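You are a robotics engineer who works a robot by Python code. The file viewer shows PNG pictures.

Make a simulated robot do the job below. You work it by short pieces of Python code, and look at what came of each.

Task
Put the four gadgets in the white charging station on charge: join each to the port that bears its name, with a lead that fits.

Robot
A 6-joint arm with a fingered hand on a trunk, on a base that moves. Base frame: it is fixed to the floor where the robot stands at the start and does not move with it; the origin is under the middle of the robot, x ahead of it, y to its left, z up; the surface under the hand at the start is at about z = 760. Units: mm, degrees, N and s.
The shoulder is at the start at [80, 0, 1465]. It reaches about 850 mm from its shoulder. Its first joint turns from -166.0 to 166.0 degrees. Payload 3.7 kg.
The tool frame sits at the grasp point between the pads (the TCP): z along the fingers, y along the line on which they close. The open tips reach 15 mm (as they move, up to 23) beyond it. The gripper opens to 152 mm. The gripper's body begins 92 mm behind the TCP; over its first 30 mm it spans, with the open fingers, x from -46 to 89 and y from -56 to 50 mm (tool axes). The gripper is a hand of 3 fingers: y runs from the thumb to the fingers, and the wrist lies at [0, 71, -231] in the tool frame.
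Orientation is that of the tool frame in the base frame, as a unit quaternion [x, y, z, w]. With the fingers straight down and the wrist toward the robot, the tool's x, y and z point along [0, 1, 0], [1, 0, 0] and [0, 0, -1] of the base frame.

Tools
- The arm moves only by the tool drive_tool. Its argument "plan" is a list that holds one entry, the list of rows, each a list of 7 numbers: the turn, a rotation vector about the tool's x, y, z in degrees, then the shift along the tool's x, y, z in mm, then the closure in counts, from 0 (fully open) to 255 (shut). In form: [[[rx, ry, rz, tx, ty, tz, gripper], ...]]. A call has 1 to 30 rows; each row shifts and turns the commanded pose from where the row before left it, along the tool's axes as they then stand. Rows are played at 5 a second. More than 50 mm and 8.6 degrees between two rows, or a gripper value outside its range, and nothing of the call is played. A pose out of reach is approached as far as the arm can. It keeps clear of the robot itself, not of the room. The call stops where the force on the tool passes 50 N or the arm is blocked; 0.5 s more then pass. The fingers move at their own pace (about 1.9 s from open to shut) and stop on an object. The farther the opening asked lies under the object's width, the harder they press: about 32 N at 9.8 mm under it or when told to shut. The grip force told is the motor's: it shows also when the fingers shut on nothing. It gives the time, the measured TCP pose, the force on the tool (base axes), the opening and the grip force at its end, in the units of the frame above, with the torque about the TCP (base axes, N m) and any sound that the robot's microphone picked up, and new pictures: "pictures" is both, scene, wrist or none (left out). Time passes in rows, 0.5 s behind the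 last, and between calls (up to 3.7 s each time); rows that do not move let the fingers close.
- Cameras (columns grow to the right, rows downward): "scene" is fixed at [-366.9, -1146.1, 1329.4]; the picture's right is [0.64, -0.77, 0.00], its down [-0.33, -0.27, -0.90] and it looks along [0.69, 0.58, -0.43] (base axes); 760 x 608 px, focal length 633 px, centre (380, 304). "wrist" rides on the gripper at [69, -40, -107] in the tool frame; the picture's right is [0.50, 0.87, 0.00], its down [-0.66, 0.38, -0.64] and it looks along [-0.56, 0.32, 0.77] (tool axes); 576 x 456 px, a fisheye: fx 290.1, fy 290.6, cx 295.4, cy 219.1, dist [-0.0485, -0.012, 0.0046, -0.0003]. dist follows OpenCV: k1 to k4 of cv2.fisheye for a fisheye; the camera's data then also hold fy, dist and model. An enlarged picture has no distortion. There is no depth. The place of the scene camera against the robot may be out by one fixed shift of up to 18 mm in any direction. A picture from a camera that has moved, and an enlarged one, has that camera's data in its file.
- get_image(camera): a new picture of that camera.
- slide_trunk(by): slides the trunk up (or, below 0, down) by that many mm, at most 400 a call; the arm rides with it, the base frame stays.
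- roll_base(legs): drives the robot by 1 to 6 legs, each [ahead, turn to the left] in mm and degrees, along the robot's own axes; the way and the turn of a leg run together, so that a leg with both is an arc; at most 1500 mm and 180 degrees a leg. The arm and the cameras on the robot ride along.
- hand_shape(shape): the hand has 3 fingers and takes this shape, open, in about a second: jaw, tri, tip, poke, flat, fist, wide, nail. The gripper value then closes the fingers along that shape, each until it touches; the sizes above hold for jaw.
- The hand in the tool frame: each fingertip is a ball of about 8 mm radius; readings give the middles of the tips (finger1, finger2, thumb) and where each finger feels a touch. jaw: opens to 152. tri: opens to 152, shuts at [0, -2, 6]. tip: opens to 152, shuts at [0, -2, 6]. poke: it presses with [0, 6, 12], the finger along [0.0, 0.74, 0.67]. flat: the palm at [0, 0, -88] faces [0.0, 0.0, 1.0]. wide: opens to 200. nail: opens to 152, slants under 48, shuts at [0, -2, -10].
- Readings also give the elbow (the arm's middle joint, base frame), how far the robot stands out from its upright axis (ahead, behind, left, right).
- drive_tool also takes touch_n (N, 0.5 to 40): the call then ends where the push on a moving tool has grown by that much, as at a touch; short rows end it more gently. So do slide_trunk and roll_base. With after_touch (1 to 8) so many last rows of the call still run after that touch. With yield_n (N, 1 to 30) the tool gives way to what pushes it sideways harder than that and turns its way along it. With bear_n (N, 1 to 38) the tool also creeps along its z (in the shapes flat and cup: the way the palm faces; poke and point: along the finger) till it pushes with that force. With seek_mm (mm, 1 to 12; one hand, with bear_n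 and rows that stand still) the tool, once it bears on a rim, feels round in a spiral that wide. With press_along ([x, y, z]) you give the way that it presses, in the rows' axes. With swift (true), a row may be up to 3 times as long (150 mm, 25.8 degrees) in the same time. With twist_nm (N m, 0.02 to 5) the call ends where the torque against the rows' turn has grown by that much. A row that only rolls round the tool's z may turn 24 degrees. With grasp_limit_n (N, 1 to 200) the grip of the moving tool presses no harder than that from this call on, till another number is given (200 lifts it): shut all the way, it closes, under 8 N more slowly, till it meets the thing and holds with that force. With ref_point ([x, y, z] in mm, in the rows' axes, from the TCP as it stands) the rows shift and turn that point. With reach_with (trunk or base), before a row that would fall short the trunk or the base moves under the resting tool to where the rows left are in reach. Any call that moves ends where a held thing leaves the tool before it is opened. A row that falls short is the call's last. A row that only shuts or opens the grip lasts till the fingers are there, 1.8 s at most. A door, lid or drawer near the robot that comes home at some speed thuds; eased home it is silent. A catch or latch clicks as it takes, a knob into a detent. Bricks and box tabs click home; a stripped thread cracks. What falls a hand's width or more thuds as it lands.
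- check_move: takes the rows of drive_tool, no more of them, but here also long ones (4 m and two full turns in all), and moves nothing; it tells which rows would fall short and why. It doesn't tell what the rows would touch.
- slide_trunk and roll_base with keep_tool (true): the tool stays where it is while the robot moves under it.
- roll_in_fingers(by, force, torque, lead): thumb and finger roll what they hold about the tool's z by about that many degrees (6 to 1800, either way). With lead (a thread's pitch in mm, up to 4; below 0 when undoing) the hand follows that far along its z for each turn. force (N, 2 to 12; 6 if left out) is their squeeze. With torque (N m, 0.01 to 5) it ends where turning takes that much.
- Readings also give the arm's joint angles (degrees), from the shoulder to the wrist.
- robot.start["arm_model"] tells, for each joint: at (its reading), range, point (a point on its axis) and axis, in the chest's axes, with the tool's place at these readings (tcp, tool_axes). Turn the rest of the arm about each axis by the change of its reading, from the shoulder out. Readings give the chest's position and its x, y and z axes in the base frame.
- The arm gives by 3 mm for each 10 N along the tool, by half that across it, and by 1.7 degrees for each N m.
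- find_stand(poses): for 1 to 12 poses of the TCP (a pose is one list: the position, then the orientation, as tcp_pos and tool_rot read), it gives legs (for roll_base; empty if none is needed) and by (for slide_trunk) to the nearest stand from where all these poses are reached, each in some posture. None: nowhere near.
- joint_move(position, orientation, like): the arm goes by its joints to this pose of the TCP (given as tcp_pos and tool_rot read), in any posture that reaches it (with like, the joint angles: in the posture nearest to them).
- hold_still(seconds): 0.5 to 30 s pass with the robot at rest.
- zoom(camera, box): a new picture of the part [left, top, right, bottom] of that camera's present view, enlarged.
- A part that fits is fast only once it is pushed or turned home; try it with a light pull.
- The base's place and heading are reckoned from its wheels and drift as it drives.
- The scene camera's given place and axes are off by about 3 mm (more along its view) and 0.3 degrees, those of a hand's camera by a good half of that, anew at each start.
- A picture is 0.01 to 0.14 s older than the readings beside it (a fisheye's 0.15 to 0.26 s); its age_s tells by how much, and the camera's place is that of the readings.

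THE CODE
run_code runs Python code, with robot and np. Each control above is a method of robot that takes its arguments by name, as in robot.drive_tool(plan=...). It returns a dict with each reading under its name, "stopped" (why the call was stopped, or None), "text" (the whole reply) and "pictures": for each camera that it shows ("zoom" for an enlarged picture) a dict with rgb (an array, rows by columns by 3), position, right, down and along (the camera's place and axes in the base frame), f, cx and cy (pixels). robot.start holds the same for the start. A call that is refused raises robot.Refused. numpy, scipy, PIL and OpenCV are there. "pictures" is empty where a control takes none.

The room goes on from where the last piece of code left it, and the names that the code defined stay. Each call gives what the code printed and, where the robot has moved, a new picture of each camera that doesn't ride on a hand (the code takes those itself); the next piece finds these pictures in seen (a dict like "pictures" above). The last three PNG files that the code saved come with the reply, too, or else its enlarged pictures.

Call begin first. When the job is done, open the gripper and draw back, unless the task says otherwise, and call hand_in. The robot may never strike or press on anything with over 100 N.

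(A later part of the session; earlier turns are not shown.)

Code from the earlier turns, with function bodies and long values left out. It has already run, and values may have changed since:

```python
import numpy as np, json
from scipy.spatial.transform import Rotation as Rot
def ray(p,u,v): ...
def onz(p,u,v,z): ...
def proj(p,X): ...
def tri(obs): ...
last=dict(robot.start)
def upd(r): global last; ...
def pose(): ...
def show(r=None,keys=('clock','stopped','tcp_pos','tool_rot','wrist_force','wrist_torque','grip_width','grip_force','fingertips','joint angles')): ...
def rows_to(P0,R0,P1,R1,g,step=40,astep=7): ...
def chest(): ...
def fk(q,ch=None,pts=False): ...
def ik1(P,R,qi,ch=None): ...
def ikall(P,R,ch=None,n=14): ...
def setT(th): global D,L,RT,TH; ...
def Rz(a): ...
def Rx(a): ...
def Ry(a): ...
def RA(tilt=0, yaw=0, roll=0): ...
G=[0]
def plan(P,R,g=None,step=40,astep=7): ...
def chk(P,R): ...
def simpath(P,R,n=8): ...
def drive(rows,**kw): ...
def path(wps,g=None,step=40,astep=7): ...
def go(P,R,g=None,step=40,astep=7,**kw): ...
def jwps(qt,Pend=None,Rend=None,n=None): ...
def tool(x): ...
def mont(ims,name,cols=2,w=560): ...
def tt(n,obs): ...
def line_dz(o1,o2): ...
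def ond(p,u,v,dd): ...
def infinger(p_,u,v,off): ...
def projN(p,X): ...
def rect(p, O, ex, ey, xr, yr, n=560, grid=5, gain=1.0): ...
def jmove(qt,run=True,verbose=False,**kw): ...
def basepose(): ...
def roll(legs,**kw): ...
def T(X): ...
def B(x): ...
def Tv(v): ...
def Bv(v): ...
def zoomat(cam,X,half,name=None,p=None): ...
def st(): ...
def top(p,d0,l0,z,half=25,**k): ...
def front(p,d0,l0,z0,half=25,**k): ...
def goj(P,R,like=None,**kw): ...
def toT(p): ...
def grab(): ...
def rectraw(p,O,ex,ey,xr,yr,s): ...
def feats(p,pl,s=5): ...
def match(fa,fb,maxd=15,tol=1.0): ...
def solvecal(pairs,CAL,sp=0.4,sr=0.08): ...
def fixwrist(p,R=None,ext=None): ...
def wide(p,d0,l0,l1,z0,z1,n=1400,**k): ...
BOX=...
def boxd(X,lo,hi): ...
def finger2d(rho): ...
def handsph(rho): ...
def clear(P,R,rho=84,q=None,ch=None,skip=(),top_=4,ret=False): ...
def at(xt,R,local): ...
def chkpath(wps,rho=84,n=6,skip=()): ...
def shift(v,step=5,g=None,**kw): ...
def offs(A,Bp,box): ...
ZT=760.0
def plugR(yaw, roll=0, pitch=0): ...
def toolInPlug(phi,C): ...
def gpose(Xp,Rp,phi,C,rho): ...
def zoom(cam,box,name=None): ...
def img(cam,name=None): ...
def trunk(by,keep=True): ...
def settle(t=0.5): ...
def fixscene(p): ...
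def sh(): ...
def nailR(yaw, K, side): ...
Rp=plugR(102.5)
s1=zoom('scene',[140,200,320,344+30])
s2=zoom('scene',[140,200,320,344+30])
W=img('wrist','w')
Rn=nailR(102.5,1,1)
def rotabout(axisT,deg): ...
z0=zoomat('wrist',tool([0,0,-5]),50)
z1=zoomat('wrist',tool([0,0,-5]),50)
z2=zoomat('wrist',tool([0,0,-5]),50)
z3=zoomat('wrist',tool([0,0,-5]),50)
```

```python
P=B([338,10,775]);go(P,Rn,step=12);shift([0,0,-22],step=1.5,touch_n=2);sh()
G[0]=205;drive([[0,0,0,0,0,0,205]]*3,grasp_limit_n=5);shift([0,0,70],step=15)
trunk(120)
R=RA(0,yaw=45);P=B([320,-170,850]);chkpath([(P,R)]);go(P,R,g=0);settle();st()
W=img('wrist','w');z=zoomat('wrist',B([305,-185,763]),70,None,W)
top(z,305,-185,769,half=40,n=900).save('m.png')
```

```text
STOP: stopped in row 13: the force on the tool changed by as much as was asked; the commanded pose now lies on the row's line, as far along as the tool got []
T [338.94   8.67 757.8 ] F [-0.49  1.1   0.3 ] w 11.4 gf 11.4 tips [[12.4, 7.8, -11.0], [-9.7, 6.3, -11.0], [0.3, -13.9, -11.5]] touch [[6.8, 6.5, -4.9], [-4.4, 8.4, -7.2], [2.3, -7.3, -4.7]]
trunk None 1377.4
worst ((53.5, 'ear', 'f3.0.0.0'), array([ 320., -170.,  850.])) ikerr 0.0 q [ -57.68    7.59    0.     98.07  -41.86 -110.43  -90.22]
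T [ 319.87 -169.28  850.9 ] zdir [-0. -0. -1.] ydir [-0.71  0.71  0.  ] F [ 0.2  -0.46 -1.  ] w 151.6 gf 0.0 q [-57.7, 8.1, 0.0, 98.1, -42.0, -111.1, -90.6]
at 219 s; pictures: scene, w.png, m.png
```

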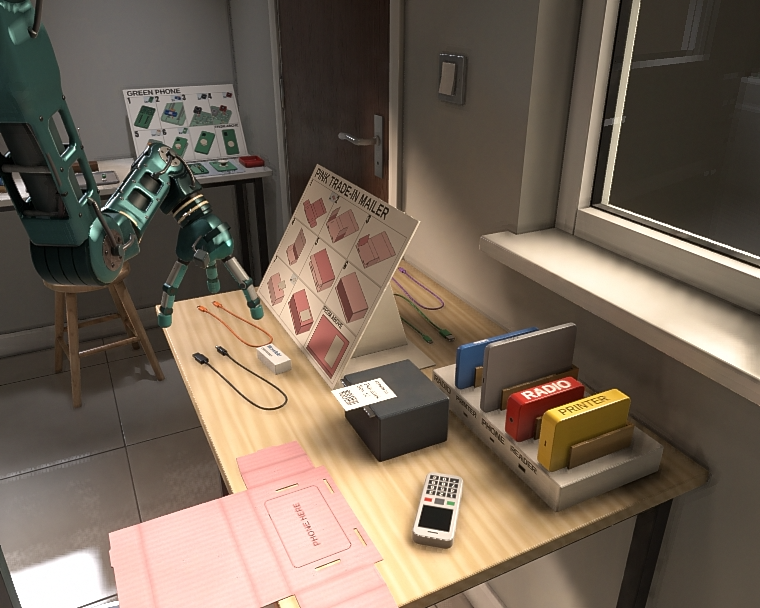

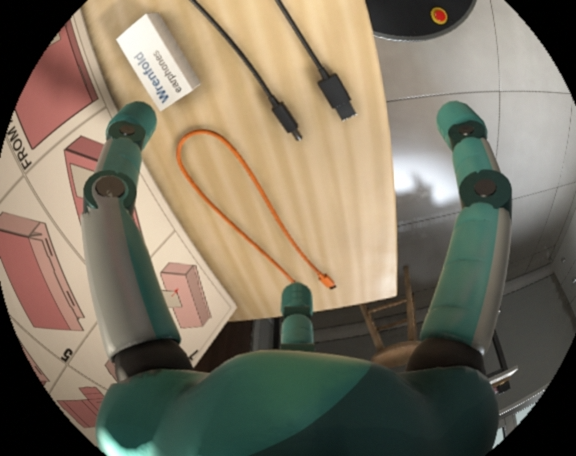

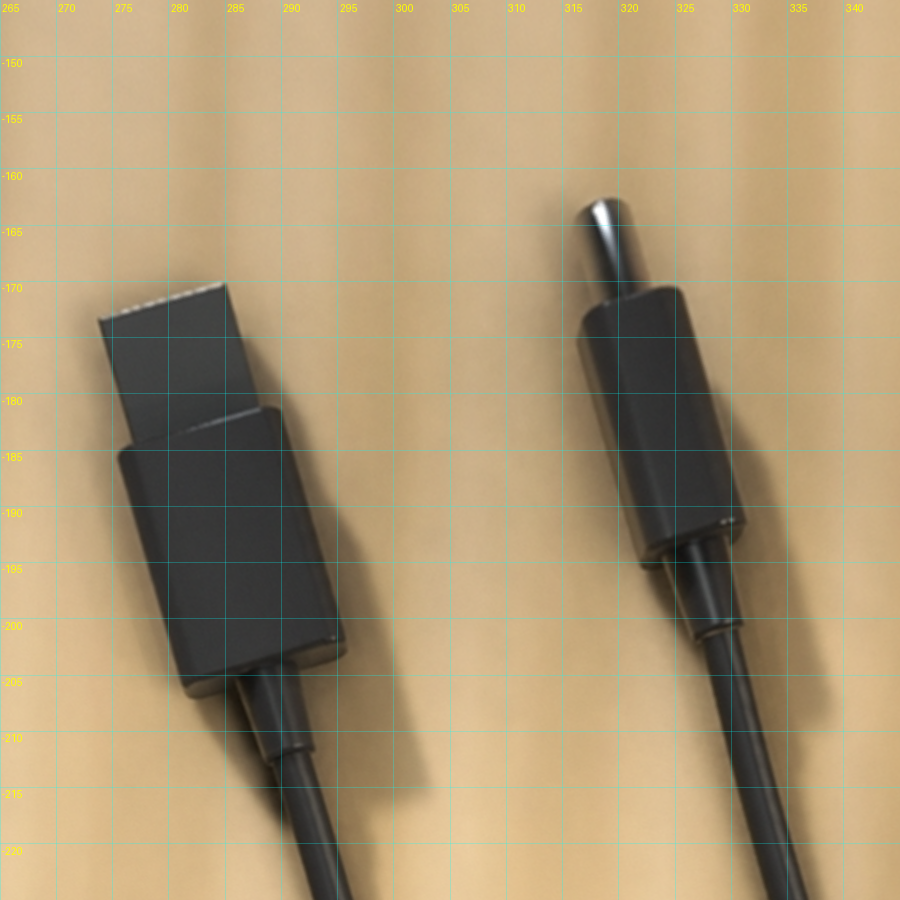

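```python
def nailpose(front_dl,yaw,blen,K,side,off=3.5,z=ZT):
    Rp=plugR(yaw);Xc=B([front_dl[0],front_dl[1],z])+Rp@[-blen/2,0,0]
    return Xc-Rp[:,1]*off*side+[0,0,-2],nailR(yaw,K,side)
def naildown(P,R,g=205):
    if last['shape']!='nail': upd(robot.hand_shape(shape='nail'))
    G[0]=g;drive([[0,0,0,0,0,0,g]]*2,grasp_limit_n=5)
    go(P+[0,0,45],R);go(P+[0,0,12],R,step=15);settle()
    e=P+[0,0,12]-pose()[0];shift(Tv([e[0],e[1],0]))
    shift([0,0,-18],step=1.5,touch_n=3);settle();sh()
    return zoomat('wrist',tool([0,0,-5]),70)
def nailshut(f=8):
    drive([[0,0,0,0,0,0,G[0]]]*3,bear_n=3)
    G[0]=255;drive([[0,0,0,0,0,0,255]]*4,bear_n=3,grasp_limit_n=5);sh()
    shift([0,0,16],step=6,grasp_limit_n=f);settle();sh()
    return zoomat('wrist',tool([0,0,-5]),70)
P,R=nailpose((283,-182.9),105.3,22,1,1,off=3)
print(ik1(P,R,last['joint angles']),ik1(P+Bv([5,185,15]),R,last['joint angles']))
z0=naildown(P,R,g=198);z1=nailshut()
mont([z0,z1],'m')
```

```text
(array([-60.45,   1.88,   0.  ,  85.11, -38.62, -97.71, -75.88]), np.float64(3.5998331238684094e-13)) (array([-70.71,  43.73,   0.  ,  18.96, -35.49, -84.2 , -53.36]), np.float64(6.308385091768538e-12))
STOP: stopped in row 10: the force on the tool changed by as much as was asked; the commanded pose now lies on the row's line, as far along as the tool got []
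T [ 289.91 -192.47  757.9 ] F [-0.08 -0.3   1.04] w 34.7 gf 0.0 tips [[21.4, 13.0, -9.6], [-21.5, 12.9, -10.0], [-0.3, -25.5, -9.9]] touch [[22.0, 12.7, -2.0], [-22.5, 13.2, -1.9], None]
T [ 289.71 -192.99  757.3 ] F [-0.02  0.45  2.75] w 20.1 gf 5.0 tips [[15.0, 9.4, -11.4], [-15.1, 9.3, -11.1], [0.0, -17.5, -10.6]] touch [[10.0, 5.9, -7.5], [-10.7, 7.4, -7.2], [1.2, -11.5, -8.9]]
T [ 290.86 -193.36  771.5 ] F [-0.14 -0.01  0.02] w 19.1 gf 8.3 tips [[15.3, 9.1, -10.4], [-14.9, 9.3, -9.9], [-0.1, -17.9, -10.9]] touch [[9.1, 7.6, -6.3], [-9.4, 8.9, -6.1], [0.5, -11.1, -9.2]]
at 232 s; pictures: scene, m.png
```

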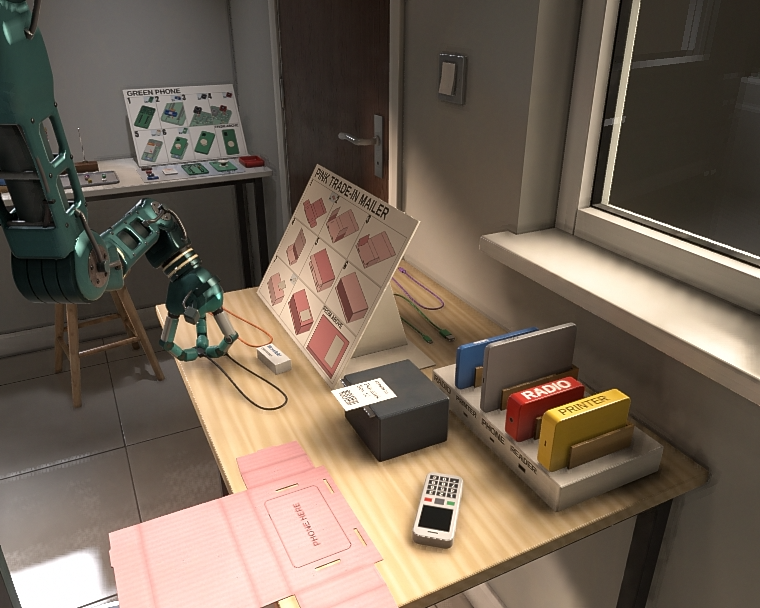

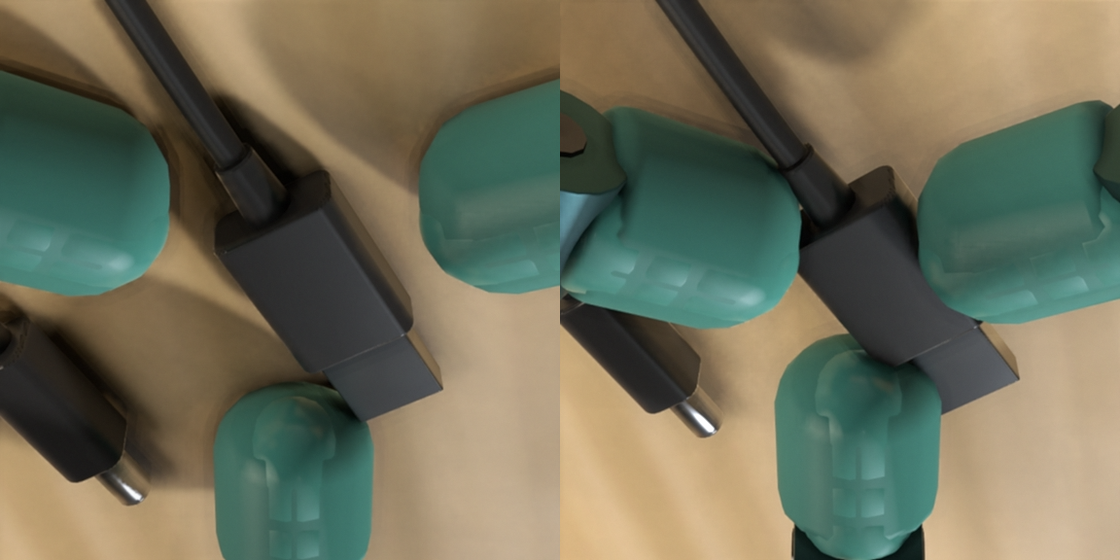

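```python
def nailplace(g=200):
    shift([0,0,-30],step=1.5,touch_n=2);sh()
    G[0]=g;drive([[0,0,0,0,0,0,g]]*3,grasp_limit_n=5);shift([0,0,50],step=15)
P,R=pose();R2=Rz(-8)@R
trunk(-50)
go(B([288,-10,778]),R2,step=12);st()
nailplace(195)
go(B([320,-300,950]),RA(0,yaw=45));trunk(130);st()
s=zoom('scene',[150,270,350,430],'z1')
```

```text
trunk None 1327.9
T [286.8  -10.17 778.  ] zdir [ 0. -0. -1.] ydir [-0.61  0.79 -0.  ] F [ 0.83 -0.4  -0.4 ] w 19.1 gf 8.0 q [-70.9, 35.1, 0.0, 49.3, -34.0, -106.4, -59.8]
STOP: stopped in row 16: the force on the tool changed by as much as was asked; the commanded pose now lies on the row's line, as far along as the tool got []
T [288.97  -8.66 758.3 ] F [-0.27  0.86 -0.2 ] w 19.1 gf 7.3 tips [[15.3, 9.1, -10.4], [-15.4, 8.6, -10.9], [-0.1, -17.9, -10.9]] touch [[9.6, 7.2, -7.1], [-7.9, 7.8, -5.4], [1.8, -11.2, -9.2]]
STOP: None ['row 1 (row 1: joint 5 at its end (1 is at the shoulder); short by 19.0 mm and 0.0 degrees)']
trunk None 1417.9
T [290.65 -26.19 814.9 ] zdir [ 0.  0. -1.] ydir [-0.61  0.79 -0.  ] F [ 0.65  0.51 -0.3 ] w 35.0 gf 0.0 q [-70.0, 37.6, 0.0, 31.6, -32.9, -93.0, -52.0]
at 246 s; pictures: scene, z1.png
```

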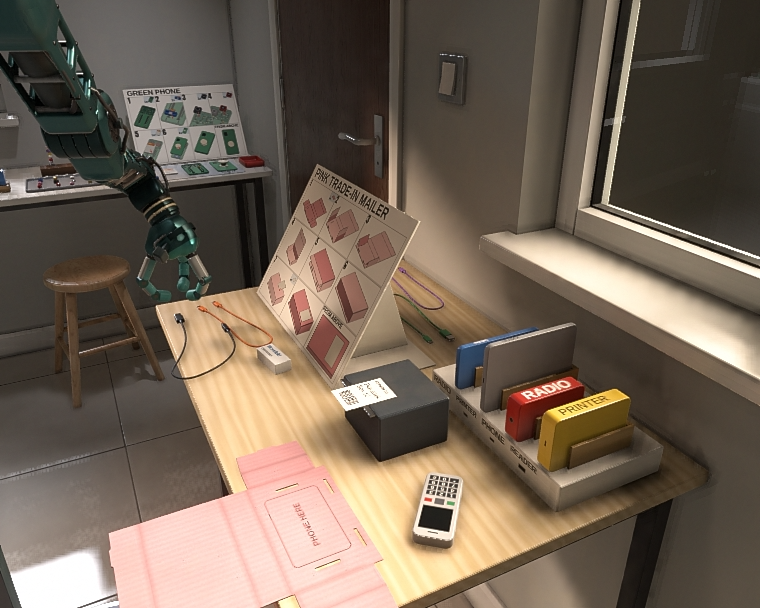

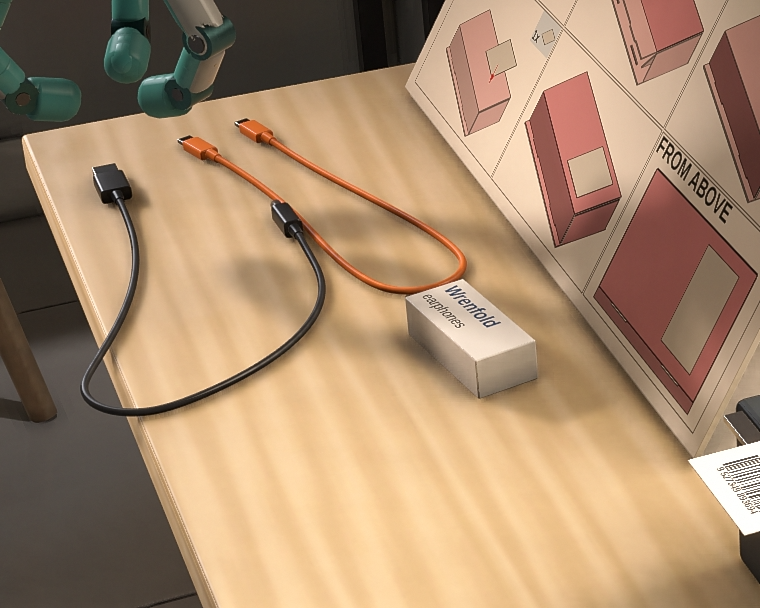

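```python
trunk(50,keep=False)
R=RA(0,yaw=-30);P=B([485,-518,930])
wps=[(B([330,-250,900]),RA(0,yaw=35)),(B([400,-480,940]),RA(0,yaw=0)),(P,R)]
chkpath(wps,rho=30)
for pos in ([490,-518,830],[420,-450,845],[310,-385,830],[310,-385,930]):
    q,e=ik1(B(pos),R,[0,10,0,80,-40,-90,-80]);print(q,e,clear(B(pos),R,80,q,skip=('disp','label','bar')))
```

```text
trunk None 1469.4
worst ((78.5, 'label', 'f1.0.0.0'), array([ 485., -518.,  930.])) ikerr 0.0 q [   6.64   23.26    0.     72.38  -38.53 -109.6   -74.82]
[  6.56  32.05   0.    34.03 -36.01 -85.92 -56.82] 8.433431399216472e-13 [(13.5, 'gPHONE', 'f2.0.0.0'), (20.5, 'station', 'f2.0.0.0'), (39.5, 'div1', 'f2.0.0.0'), (55.5, 'table', 'f1.0.0.0')]
[  -2.99   12.71    0.     69.87  -33.57 -104.7   -58.63] 2.4041412078675524e-13 [(59.4, 'sign', 'f2.0.1.0'), (68.8, 'mailer', 'f3.0.0.0'), (70.5, 'table', 'f1.0.0.0'), (88.6, 'station', 'f2.0.0.0')]
[ -18.51   -3.75    0.     86.92  -27.17 -113.03  -44.91] 2.693630748711527e-13 [(55.5, 'table', 'f1.0.0.0'), (56.9, 'mailer', 'f3.0.0.0'), (71.3, 'sign', 'f2.0.0.0'), (73.6, 'foot', 'f2.0.0.0')]
[ -11.56  -10.9     0.    108.72  -31.11 -115.    -59.28] 60.62864026424479 [(120.3, 'sign', 'f2.0.0.0'), (124.9, 'gusset2', 'f2.0.0.0'), (137.1, 'gusset3', 'f2.0.0.0'), (144.4, 'gusset', 'f2.0.0.0')]
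at 248 s; pictures: scene
```

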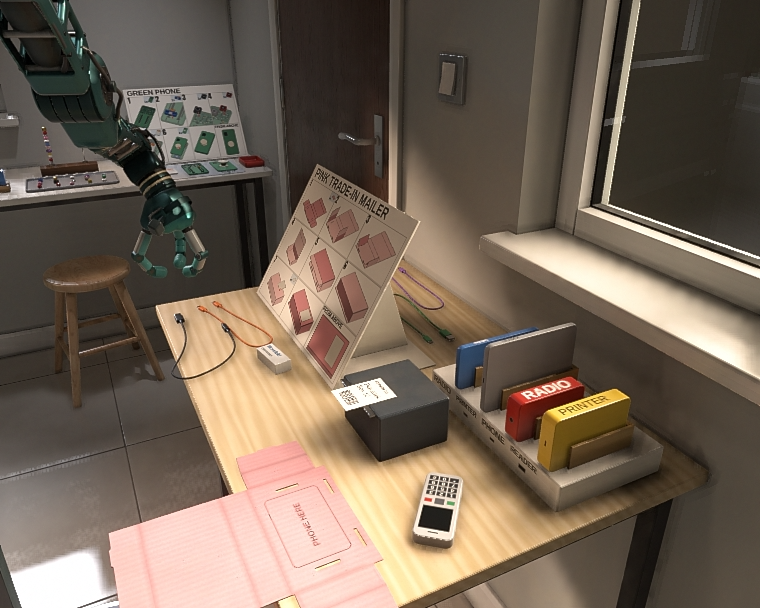

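```python
drive(path(wps));upd(robot.hand_shape(shape='wide'));G[0]=0;sh()
for g in (30,50,70):
    drive([[0,0,0,0,0,0,g]]*2);sh()
G[0]=40;drive([[0,0,0,0,0,0,40]]*2);settle();sh()
W=img('wrist','w');top(W,490,-518,835,half=100,n=800,grid=10).save('m.png')
s=zoom('scene',[310,230,510,390+40],'z1')
```

```text
T [ 486.2  -518.52  930.8 ] F [-0.32 -1.24  0.3 ] w 194.6 gf 0.0 tips [[90.7, 51.7, -6.0], [-91.1, 53.5, -6.2], [-0.2, -106.3, -9.8]] touch None
T [ 486.2  -518.52  930.8 ] F [-0.01  0.17 -0.08] w 174.9 gf 0.0 tips [[83.5, 47.7, -1.2], [-82.6, 48.1, -1.4], [-0.1, -96.2, -1.5]] touch None
T [ 486.2  -518.52  930.8 ] F [0.02 0.08 0.05] w 158.8 gf 0.1 tips [[75.9, 44.8, 4.4], [-77.1, 43.9, 4.5], [-0.2, -88.2, 3.7]] touch None
T [ 486.2  -518.52  930.8 ] F [-0.02 -0.17 -0.02] w 143.2 gf 0.1 tips [[63.3, 35.4, 8.8], [-63.8, 36.0, 8.7], [0.3, -76.0, 7.9]] touch None
T [ 486.2  -518.52  930.8 ] F [ 0.13  0.05 -0.17] w 165.8 gf 0.1 tips [[79.8, 45.9, 2.5], [-79.9, 46.1, 2.4], [0.8, -91.9, 2.8]] touch None
at 259 s; pictures: scene, w.png, m.png, z1.png
```

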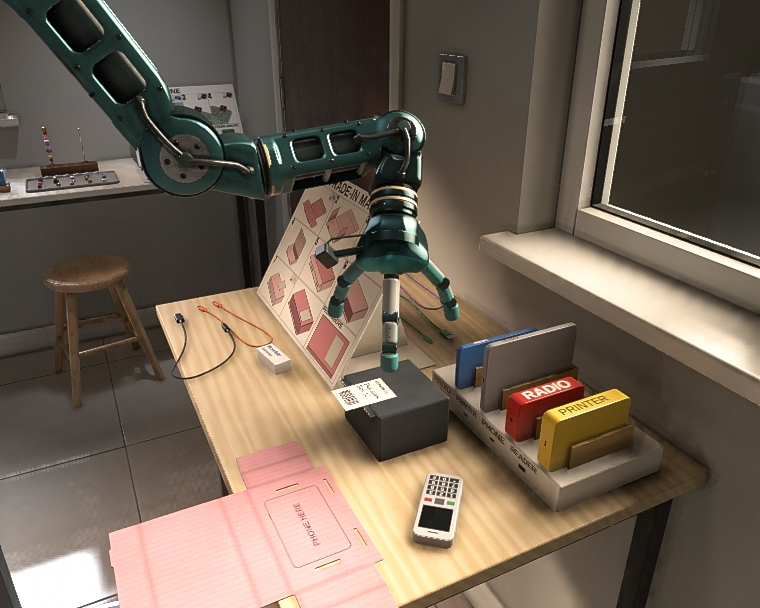

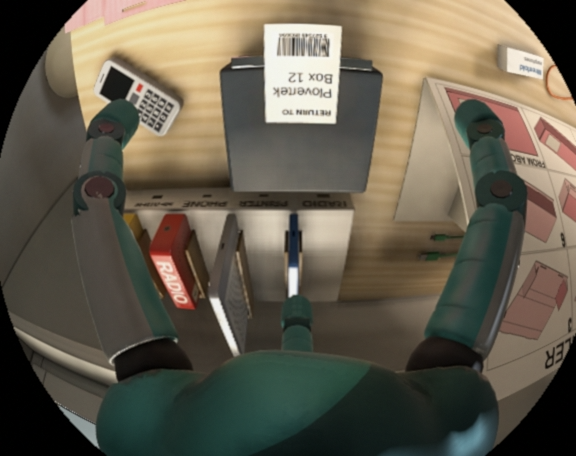

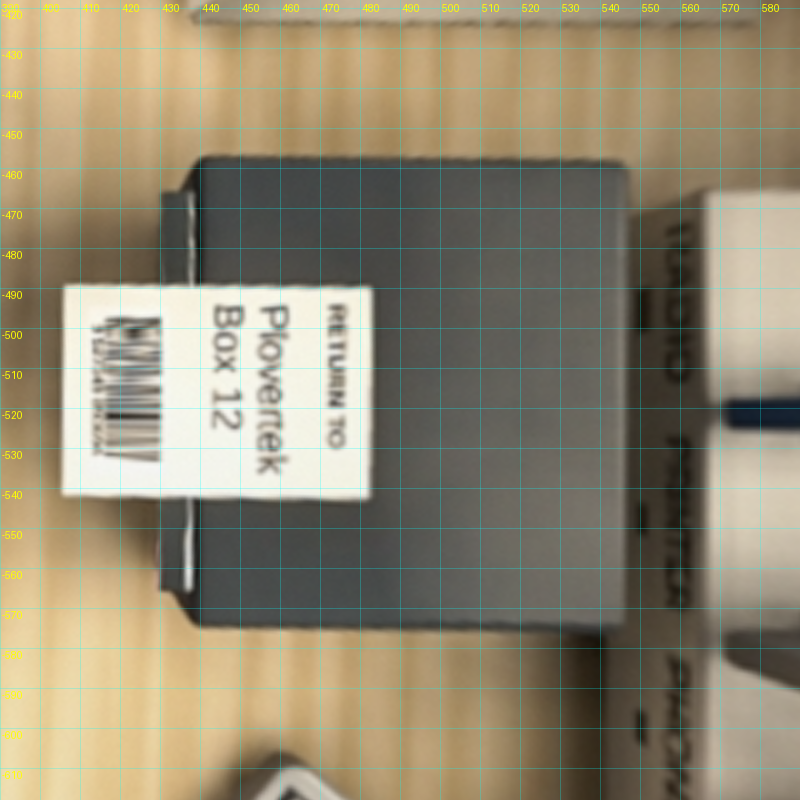

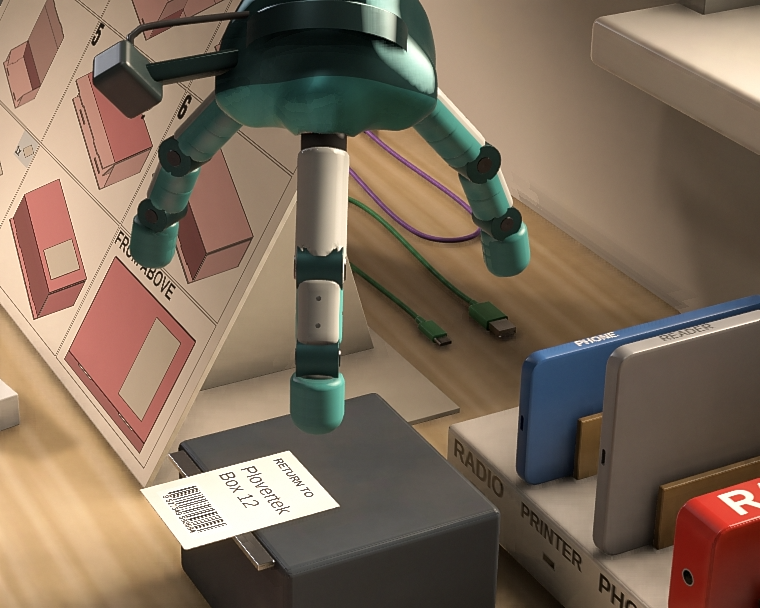

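```python
G[0]=55;drive([[0,0,0,0,0,0,40]]+[[0,0,0,0,0,0,g] for g in (45,50,55,55)],grasp_limit_n=200);settle();sh()
R=RA(0,yaw=-30.7);go(B([492,-516.3,870]),R,step=15);settle();sh()
e=B([492,-516.3,870])-pose()[0];shift(Tv(e));shift([0,0,-46],step=3,touch_n=3);settle();sh()
W=img('wrist','w');s=zoom('scene',[320,330,500,474],'z1')
```

```text
T [ 486.2  -518.52  930.8 ] F [ 0.14  0.2  -0.17] w 153.8 gf 0.0 tips [[75.1, 43.3, 4.8], [-76.3, 44.1, 5.1], [0.5, -87.1, 5.5]] touch None
T [ 494.51 -515.8   869.5 ] F [-0.13  0.1  -0.5 ] w 153.8 gf 0.1 tips [[75.1, 43.3, 4.8], [-76.3, 44.1, 5.1], [0.5, -87.1, 5.5]] touch None
T [ 491.38 -516.87  823.6 ] F [ 0.23  0.07 -0.03] w 153.8 gf 0.0 tips [[75.1, 43.3, 4.8], [-76.3, 44.1, 5.1], [0.5, -87.1, 5.5]] touch None
at 267 s; pictures: scene, w.png, z1.png
```

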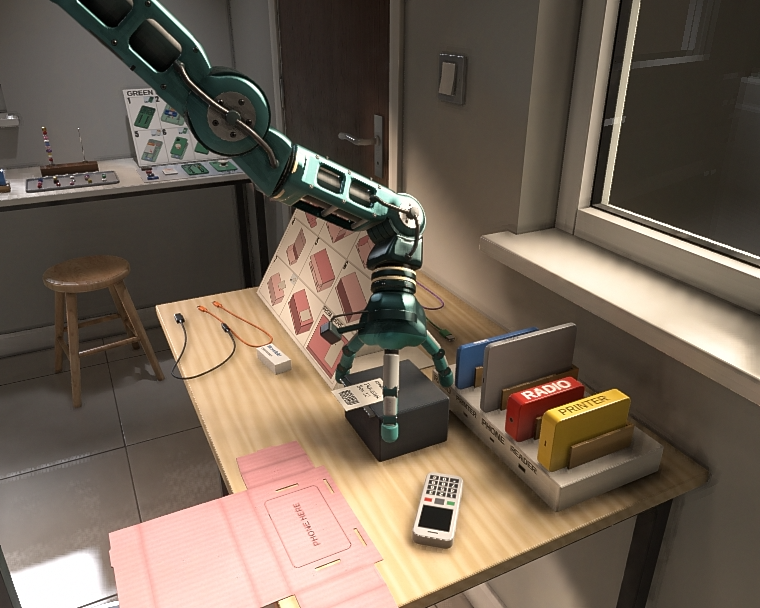

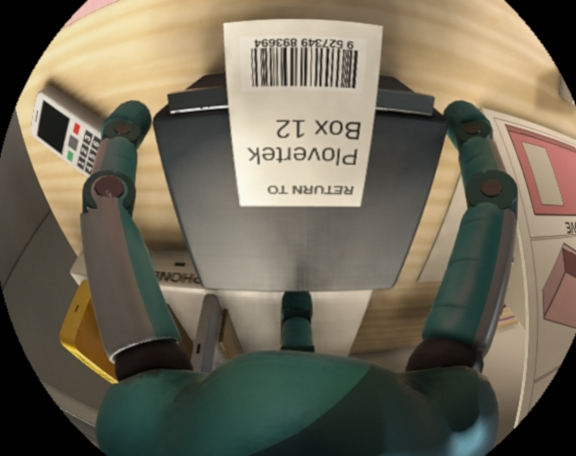

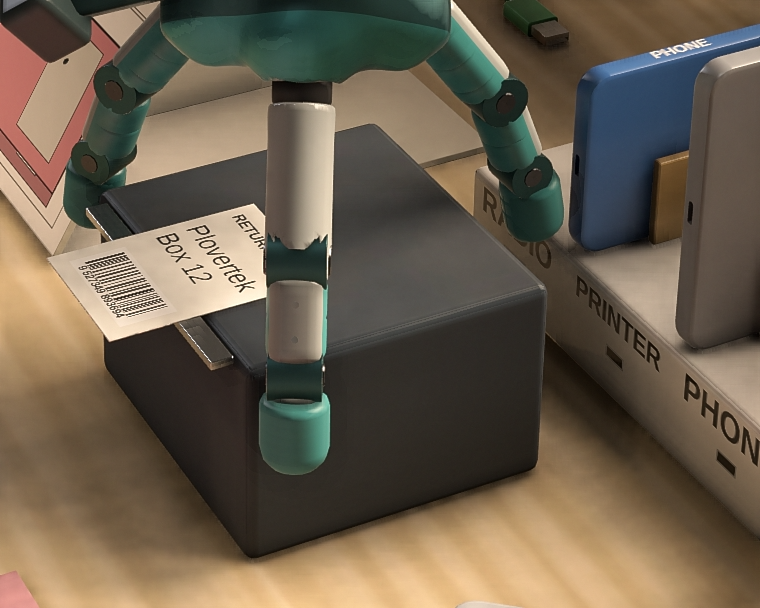

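```python
G[0]=130;drive([[0,0,0,0,0,0,g] for g in (70,85,100,115,130,130)]);settle();sh()
for k in range(3):
    shift([0,0,7],step=2);settle();sh()
s=zoom('scene',[320,330,500,474],'z1')
```

```text
T [ 491.7  -516.62  823.8 ] F [0.55 1.23 0.66] w 133.3 gf 31.7 tips [[66.2, 38.1, 6.7], [-55.4, 31.7, 9.0], [-0.5, -74.7, 7.5]] touch [[64.0, 34.6, 4.2], [-50.9, 29.2, 8.8], [2.4, -69.2, -2.2]]
T [ 490.16 -516.1   824.4 ] F [  1.44  -0.43 -17.59] w 133.5 gf 32.7 tips [[66.2, 38.1, 6.7], [-55.4, 31.7, 9.0], [-0.5, -74.7, 7.5]] touch [[64.3, 34.0, 3.3], [-50.5, 30.0, 8.3], [3.9, -69.0, -3.2]]
T [ 489.89 -516.98  830.6 ] F [  0.11  -0.13 -21.88] w 133.7 gf 32.0 tips [[66.2, 38.1, 6.7], [-55.4, 31.7, 9.0], [-0.5, -74.7, 7.5]] touch [[63.8, 34.4, 3.7], [-50.8, 28.9, 8.3], [3.5, -68.8, -3.7]]
T [ 491.77 -516.04  842.5 ] F [ -0.01   0.09 -21.8 ] w 133.8 gf 31.3 tips [[66.2, 38.1, 6.7], [-55.4, 31.7, 9.0], [-0.5, -74.7, 7.5]] touch [[63.8, 34.4, 3.5], [-50.9, 28.8, 8.6], [3.2, -68.9, -2.9]]
at 275 s; pictures: scene, z1.png
```

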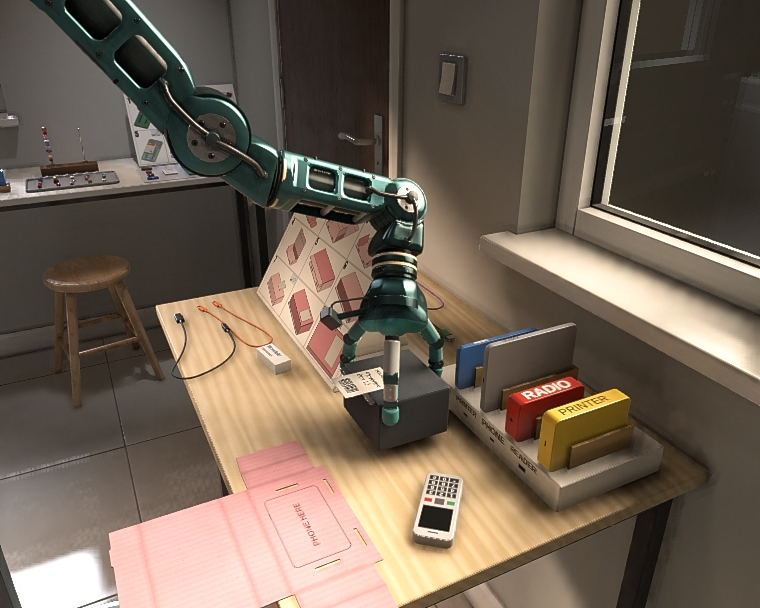

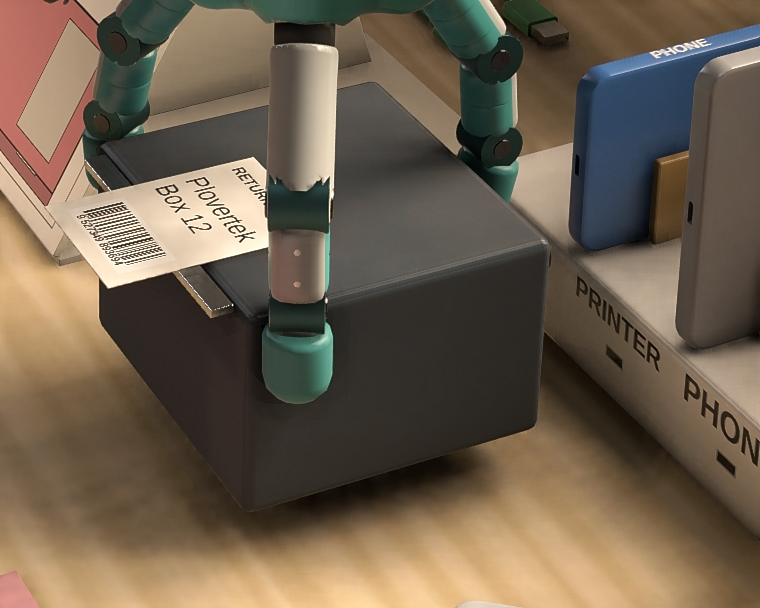

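```python
S=img('scene');print(T(onz(S,185,379,ZT)),T(onz(S,215,369,ZT)),T(onz(S,275,373,ZT)),T(onz(S,298,442,ZT)))
P,R=pose()
R2=Rz(12)@R
wps=[(B([385,-470,842]),R),(B([320,-400,842]),R2),(B([315,-362,842]),R2)]
chkpath(wps,rho=76,skip=('disp','label','bar'))
```

```text
[ 245.1  -232.79  760.  ] [ 297.81 -223.98  760.  ] [ 385.24 -284.04  760.  ] [ 353.04 -478.78  760.  ]
worst ((34.1, 'gPHONE', 'f2.0.0.0'), array([ 473.98, -508.36,  842.42])) ikerr 0.0 q [ -24.72   -3.82    0.     89.57  -30.3  -112.61  -51.34]
at 275 s; pictures: none, as the robot has not moved
```

```python
R2=Rz(15)@R
wps=[(B([385,-470,842]),R),(B([335,-400,842]),R2),(B([325,-372,842]),R2)]
drive(path(wps,step=8,astep=2));settle();sh()
for k in range(12):
    shift([0,0,-3],step=1.5);settle()
    if last['mean force'][2]>-3: break
sh();st()
s=zoom('scene',[180,300,400,476],'z1')
```

```text
T [ 325.32 -370.34  843.6 ] F [ -0.18  -0.22 -21.68] w 133.7 gf 31.8 tips [[66.2, 38.1, 6.7], [-55.4, 31.7, 9.0], [-0.5, -74.7, 7.5]] touch [[64.9, 33.8, 3.8], [-51.0, 29.1, 9.6], [2.7, -69.4, -2.6]]
T [ 323.48 -371.6   823.5 ] F [-3.92 -2.41  0.23] w 133.8 gf 32.3 tips [[66.2, 38.1, 6.7], [-55.4, 31.7, 9.0], [-0.5, -74.7, 7.5]] touch [[64.0, 34.5, 5.3], [-50.3, 29.1, 8.7], [3.5, -68.6, -2.7]]
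T [ 323.48 -371.6   823.5 ] zdir [ 0.01  0.   -1.  ] ydir [0.27 0.96 0.  ] F [-4.15 -2.72  0.3 ] w 133.8 gf 32.3 q [-22.7, -2.8, 0.0, 84.1, -31.4, -106.2, -52.7]
at 294 s; pictures: scene, z1.png
```

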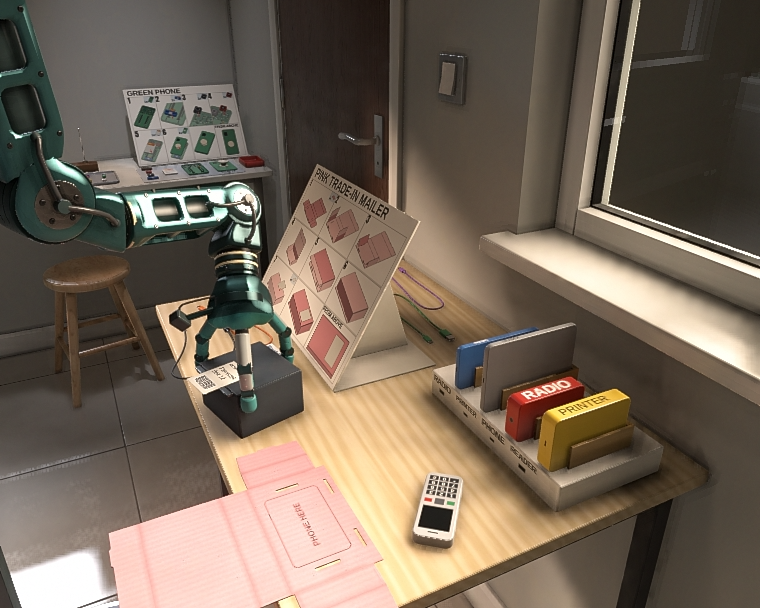

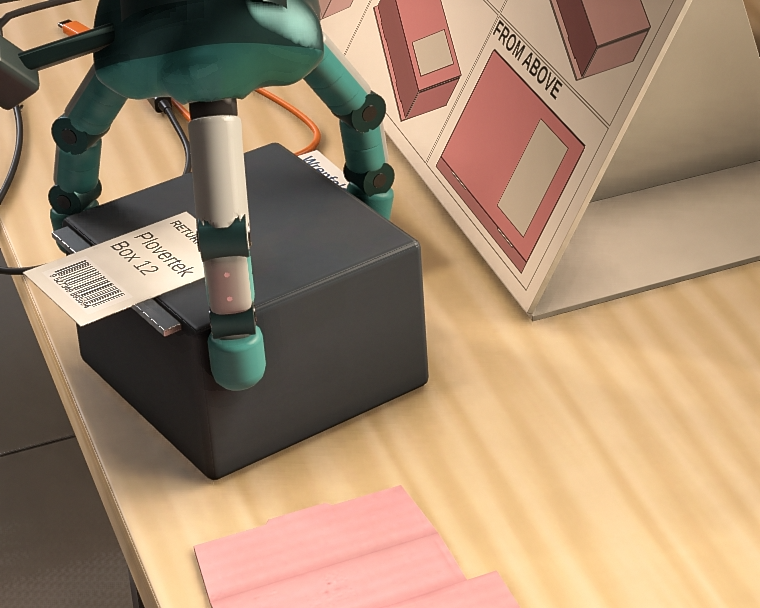

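```python
G[0]=55;drive([[0,0,0,0,0,0,g] for g in (100,80,55,55,55)]);shift([0,0,40],step=10);sh()
BOX['disp']=([256,-443,ZT],[392,-300,835]);BOX['label']=([228,-422,833],[325,-348,837]);BOX['bar']=([245,-440,828],[285,-330,834])
BOX['ear']=([385,-290,ZT],[420,-222,782])
go(B([380,-440,900]),RA(10,yaw=-10));upd(robot.hand_shape(shape='tip'));G[0]=0
R=RA(35,yaw=-30);P=B([480,-560,850]);chkpath([(P,R)]);go(P,R);settle();st()
W=img('wrist','w');Z1=[zoomat('wrist',B([590,l,810]),70,None,W) for l in (-510,-600,-700)]
mont([wide(z,590,-450,-790,750,880,gain=1.3) for z in Z1],'m',cols=1,w=1400)
```

```text
T [ 325.21 -370.83  858.1 ] F [ 0.6   1.36 -0.3 ] w 154.6 gf 0.1 tips [[75.2, 43.0, 5.6], [-74.1, 43.7, 5.5], [0.2, -85.9, 4.7]] touch None
worst ((-2.9, 'disp', 'f1.0.0.0'), array([ 429.62, -501.01,  874.95])) ikerr 0.0 q [  4.64   4.95   0.    71.57 -52.83 -75.14 -37.06]
T [ 480.42 -557.65  849.4 ] zdir [ 0.5  -0.28 -0.82] ydir [0.5  0.87 0.01] F [0.15 0.4  0.4 ] w 152.0 gf 0.1 q [4.4, 4.8, 0.0, 71.6, -52.6, -75.1, -37.1]
at 302 s; pictures: scene, w.png, m.png
```

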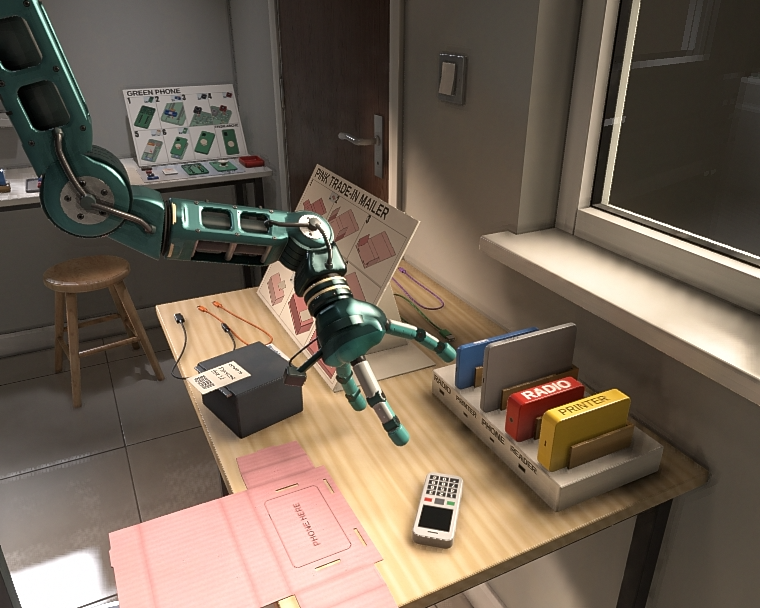

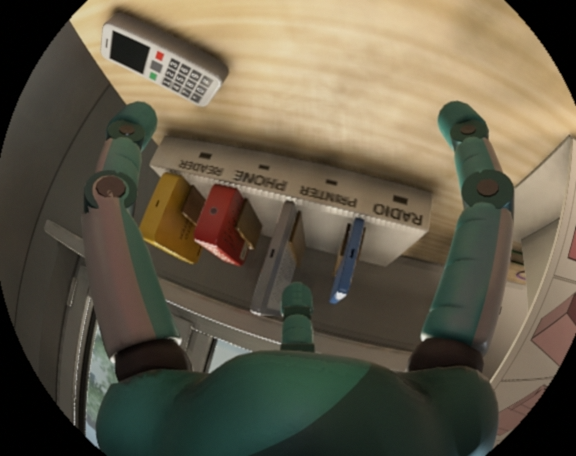

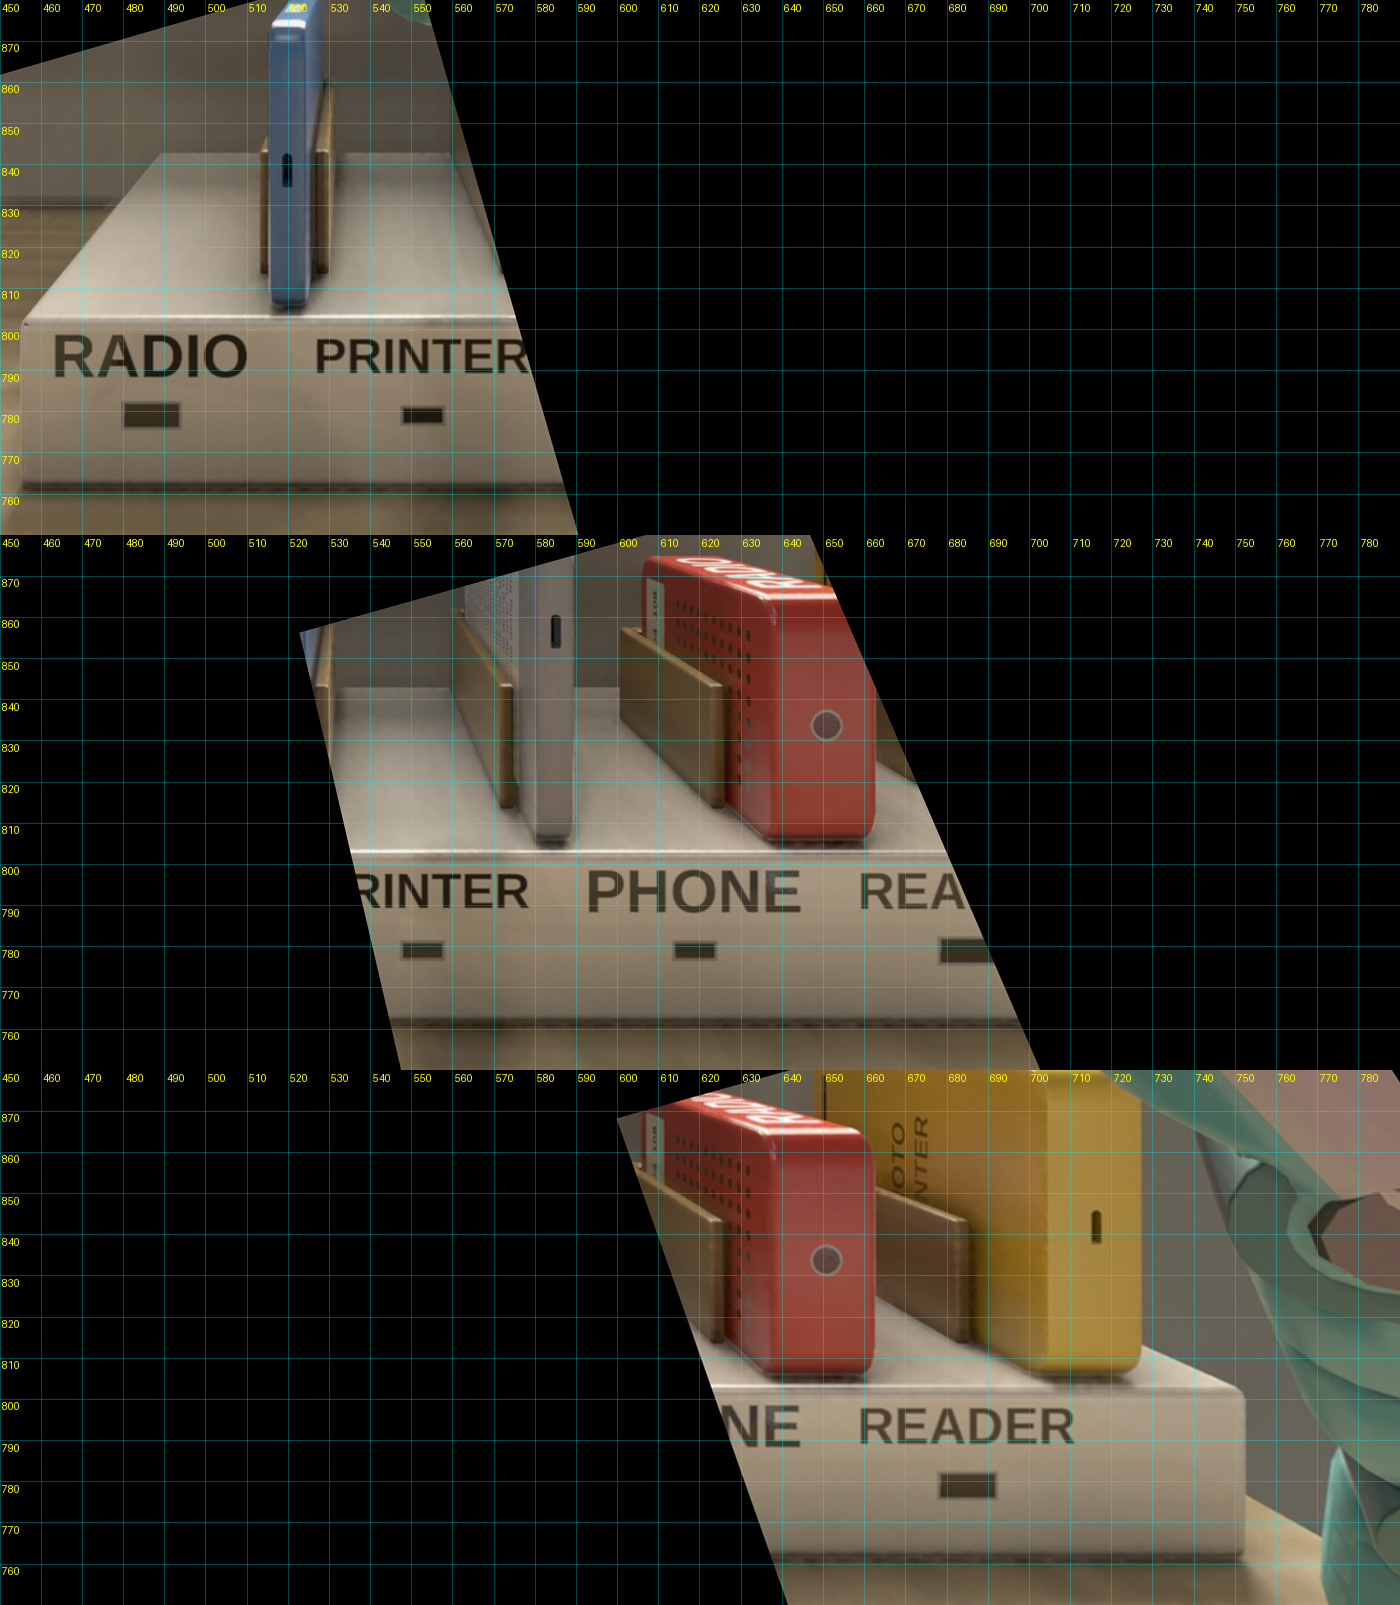

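```python
PORT={'RADIO':[590,-487.5,777.5],'PRINTER':[590,-553.7,777.5],'PHONE':[590,-620,777.5],'READER':[590,-686.5,777.5]}
SOCK={'PHONE':[593,-520.5,837],'READER':[593,-586.8,855],'RADIO':[593,-653,832],'PRINTER':[593,-719.5,840]}
def chat(d,l,h,z):
    R=RT@Rz(h);c=B([d,l,0]);c[2]=z;return c,R
print(basepose(),T(chest()[0]))
for C in (1,3):
  for nm_ in ('RADIO','READER'):
    P,R=gpose(B(PORT[nm_])-D*14,plugR(0),55,C,15)
    rho=[15,15,15];rho[C-1]=7
    for z in (1465,1350,1250):
        ch=chat(10,-412,0.6,z)
        for q in ikall(P,R,ch,n=8): print(C,nm_,z,q,clear(P,R,rho,q,ch))
```

```text
(np.float64(9.050660243952453), np.float64(-414.2802726707204), np.float64(0.5000000000000036)) [  11.34 -412.06 1470.9 ]
1 RADIO 1350 [ 24.1    9.54   0.    72.47  45.72 -73.74   9.3 ] [(-2.8, 'station', 'f1.0.0.0'), (9.0, 'table', 'f3.0.0.0'), (16.0, 'sign', 'cam'), (19.6, 'gPHONE', 'f1.0.1.0')]
1 RADIO 1250 [ 24.1    8.18   0.    96.19  43.42 -89.77  25.1 ] [(-2.8, 'station', 'f1.0.0.0'), (9.0, 'table', 'f3.0.0.0'), (16.0, 'sign', 'cam'), (19.6, 'gPHONE', 'f1.0.1.0')]
1 READER 1250 [ 47.35  29.65   0.    63.07  45.3  -97.77   0.57] [(-2.8, 'station', 'f1.0.0.0'), (9.0, 'table', 'f3.0.0.0'), (11.2, 'phone', 'f2.1.1.0'), (11.4, 'gRADIO', 'f1.0.1.0')]
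3 RADIO 1350 [ 17.22   2.39   0.    60.86 150.68 -35.61  26.05] [(-2.8, 'station', 'f3.0.0.0'), (3.7, 'disp', 'fore'), (9.0, 'table', 'f1.0.0.0'), (19.6, 'gPHONE', 'f3.0.1.0')]
3 RADIO 1350 [  17.23    2.38    0.     60.88  -29.34   35.59 -153.93] [(-2.8, 'station', 'f3.0.0.0'), (3.7, 'disp', 'fore'), (9.0, 'table', 'f1.0.0.0'), (19.6, 'gPHONE', 'f3.0.1.0')]
3 RADIO 1250 [  17.23   -4.69    0.     92.37  -66.21   18.16 -113.39] [(-4.2, 'disp', 'fore'), (-2.8, 'station', 'f3.0.0.0'), (-1.8, 'bar', 'fore'), (4.3, 'label', 'fore')]
3 RADIO 1250 [ 17.23  -4.68   0.    92.35 113.82 -18.17  66.58] [(-4.2, 'disp', 'fore'), (-2.8, 'station', 'f3.0.0.0'), (-1.8, 'bar', 'fore'), (4.3, 'label', 'fore')]
3 READER 1250 [  47.7    14.75    0.     68.07  -76.79   48.56 -104.16] [(-2.8, 'station', 'f3.0.0.0'), (9.0, 'table', 'f1.0.0.0'), (11.2, 'phone', 'f1.1.1.0'), (11.4, 'gRADIO', 'f3.0.1.0')]
3 READER 1250 [ 47.7   14.76   0.    68.04 103.22 -48.57  75.82] [(-2.8, 'station', 'f3.0.0.0'), (9.0, 'table', 'f1.0.0.0'), (11.2, 'phone', 'f1.1.1.0'), (11.4, 'gRADIO', 'f3.0.1.0')]
at 302 s; pictures: none, as the robot has not moved
```

```python
def sgo(wps,rho=84,minc=4,skip=(),step=30,astep=6,g=None,n=6,**kw):
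    if isinstance(wps,tuple): wps=[wps]
    c,e=chkpath(wps,rho=rho,skip=skip,n=n)
    if c<minc or e>2: raise RuntimeError('path not ok')
    if g is not None: G[0]=g
    r=drive(path(wps,step=step,astep=astep),**kw)
    if r['stopped'] and 'touch_n' not in kw or any('out of reach' in k for k in r): raise RuntimeError('stopped')
    return r
def sjo(P,R,like,rho=84,minc=4,skip=(),**kw):
    q,e=ik1(P,R,np.array(like,float))
    if e>1: raise RuntimeError('no ik %s %s'%(q,e))
    return sgo(jwps(q,P,R),rho=rho,minc=minc,skip=skip,n=1,**kw)
G[0]=200;drive([[0,0,0,0,0,0,200]]*6)
sgo([(B([440,-520,940]),RA(20,yaw=-10)),(B([330,-300,950]),RA(10,yaw=40)),(B([300,-30,860]),RA(5,yaw=75))],rho=25)
drive([[0,0,0,0,0,0,0]]*6);G[0]=0;settle();st()
W=img('wrist','w');z=zoomat('wrist',B([290,-10,763]),60,None,W)
mont([top(z,290,-10,768,half=35,n=800),top(W,320,-80,762,half=170,n=800,grid=20)],'m',w=750)
```

```text
worst ((70.2, 'disp', 'f1.1.1.0'), array([ 473.57, -551.34,  864.67])) ikerr 0.0 q [-69.73  19.93   0.    61.82 -40.71 -76.88 -84.94]
T [301.87 -27.55 856.9 ] zdir [ 0.02  0.08 -1.  ] ydir [-0.96  0.27  0.  ] F [ 0.46 -0.78  0.8 ] w 151.5 gf 0.0 q [-69.5, 20.9, 0.0, 59.5, -40.8, -76.2, -84.1]
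at 314 s; pictures: scene, w.png, m.png
```

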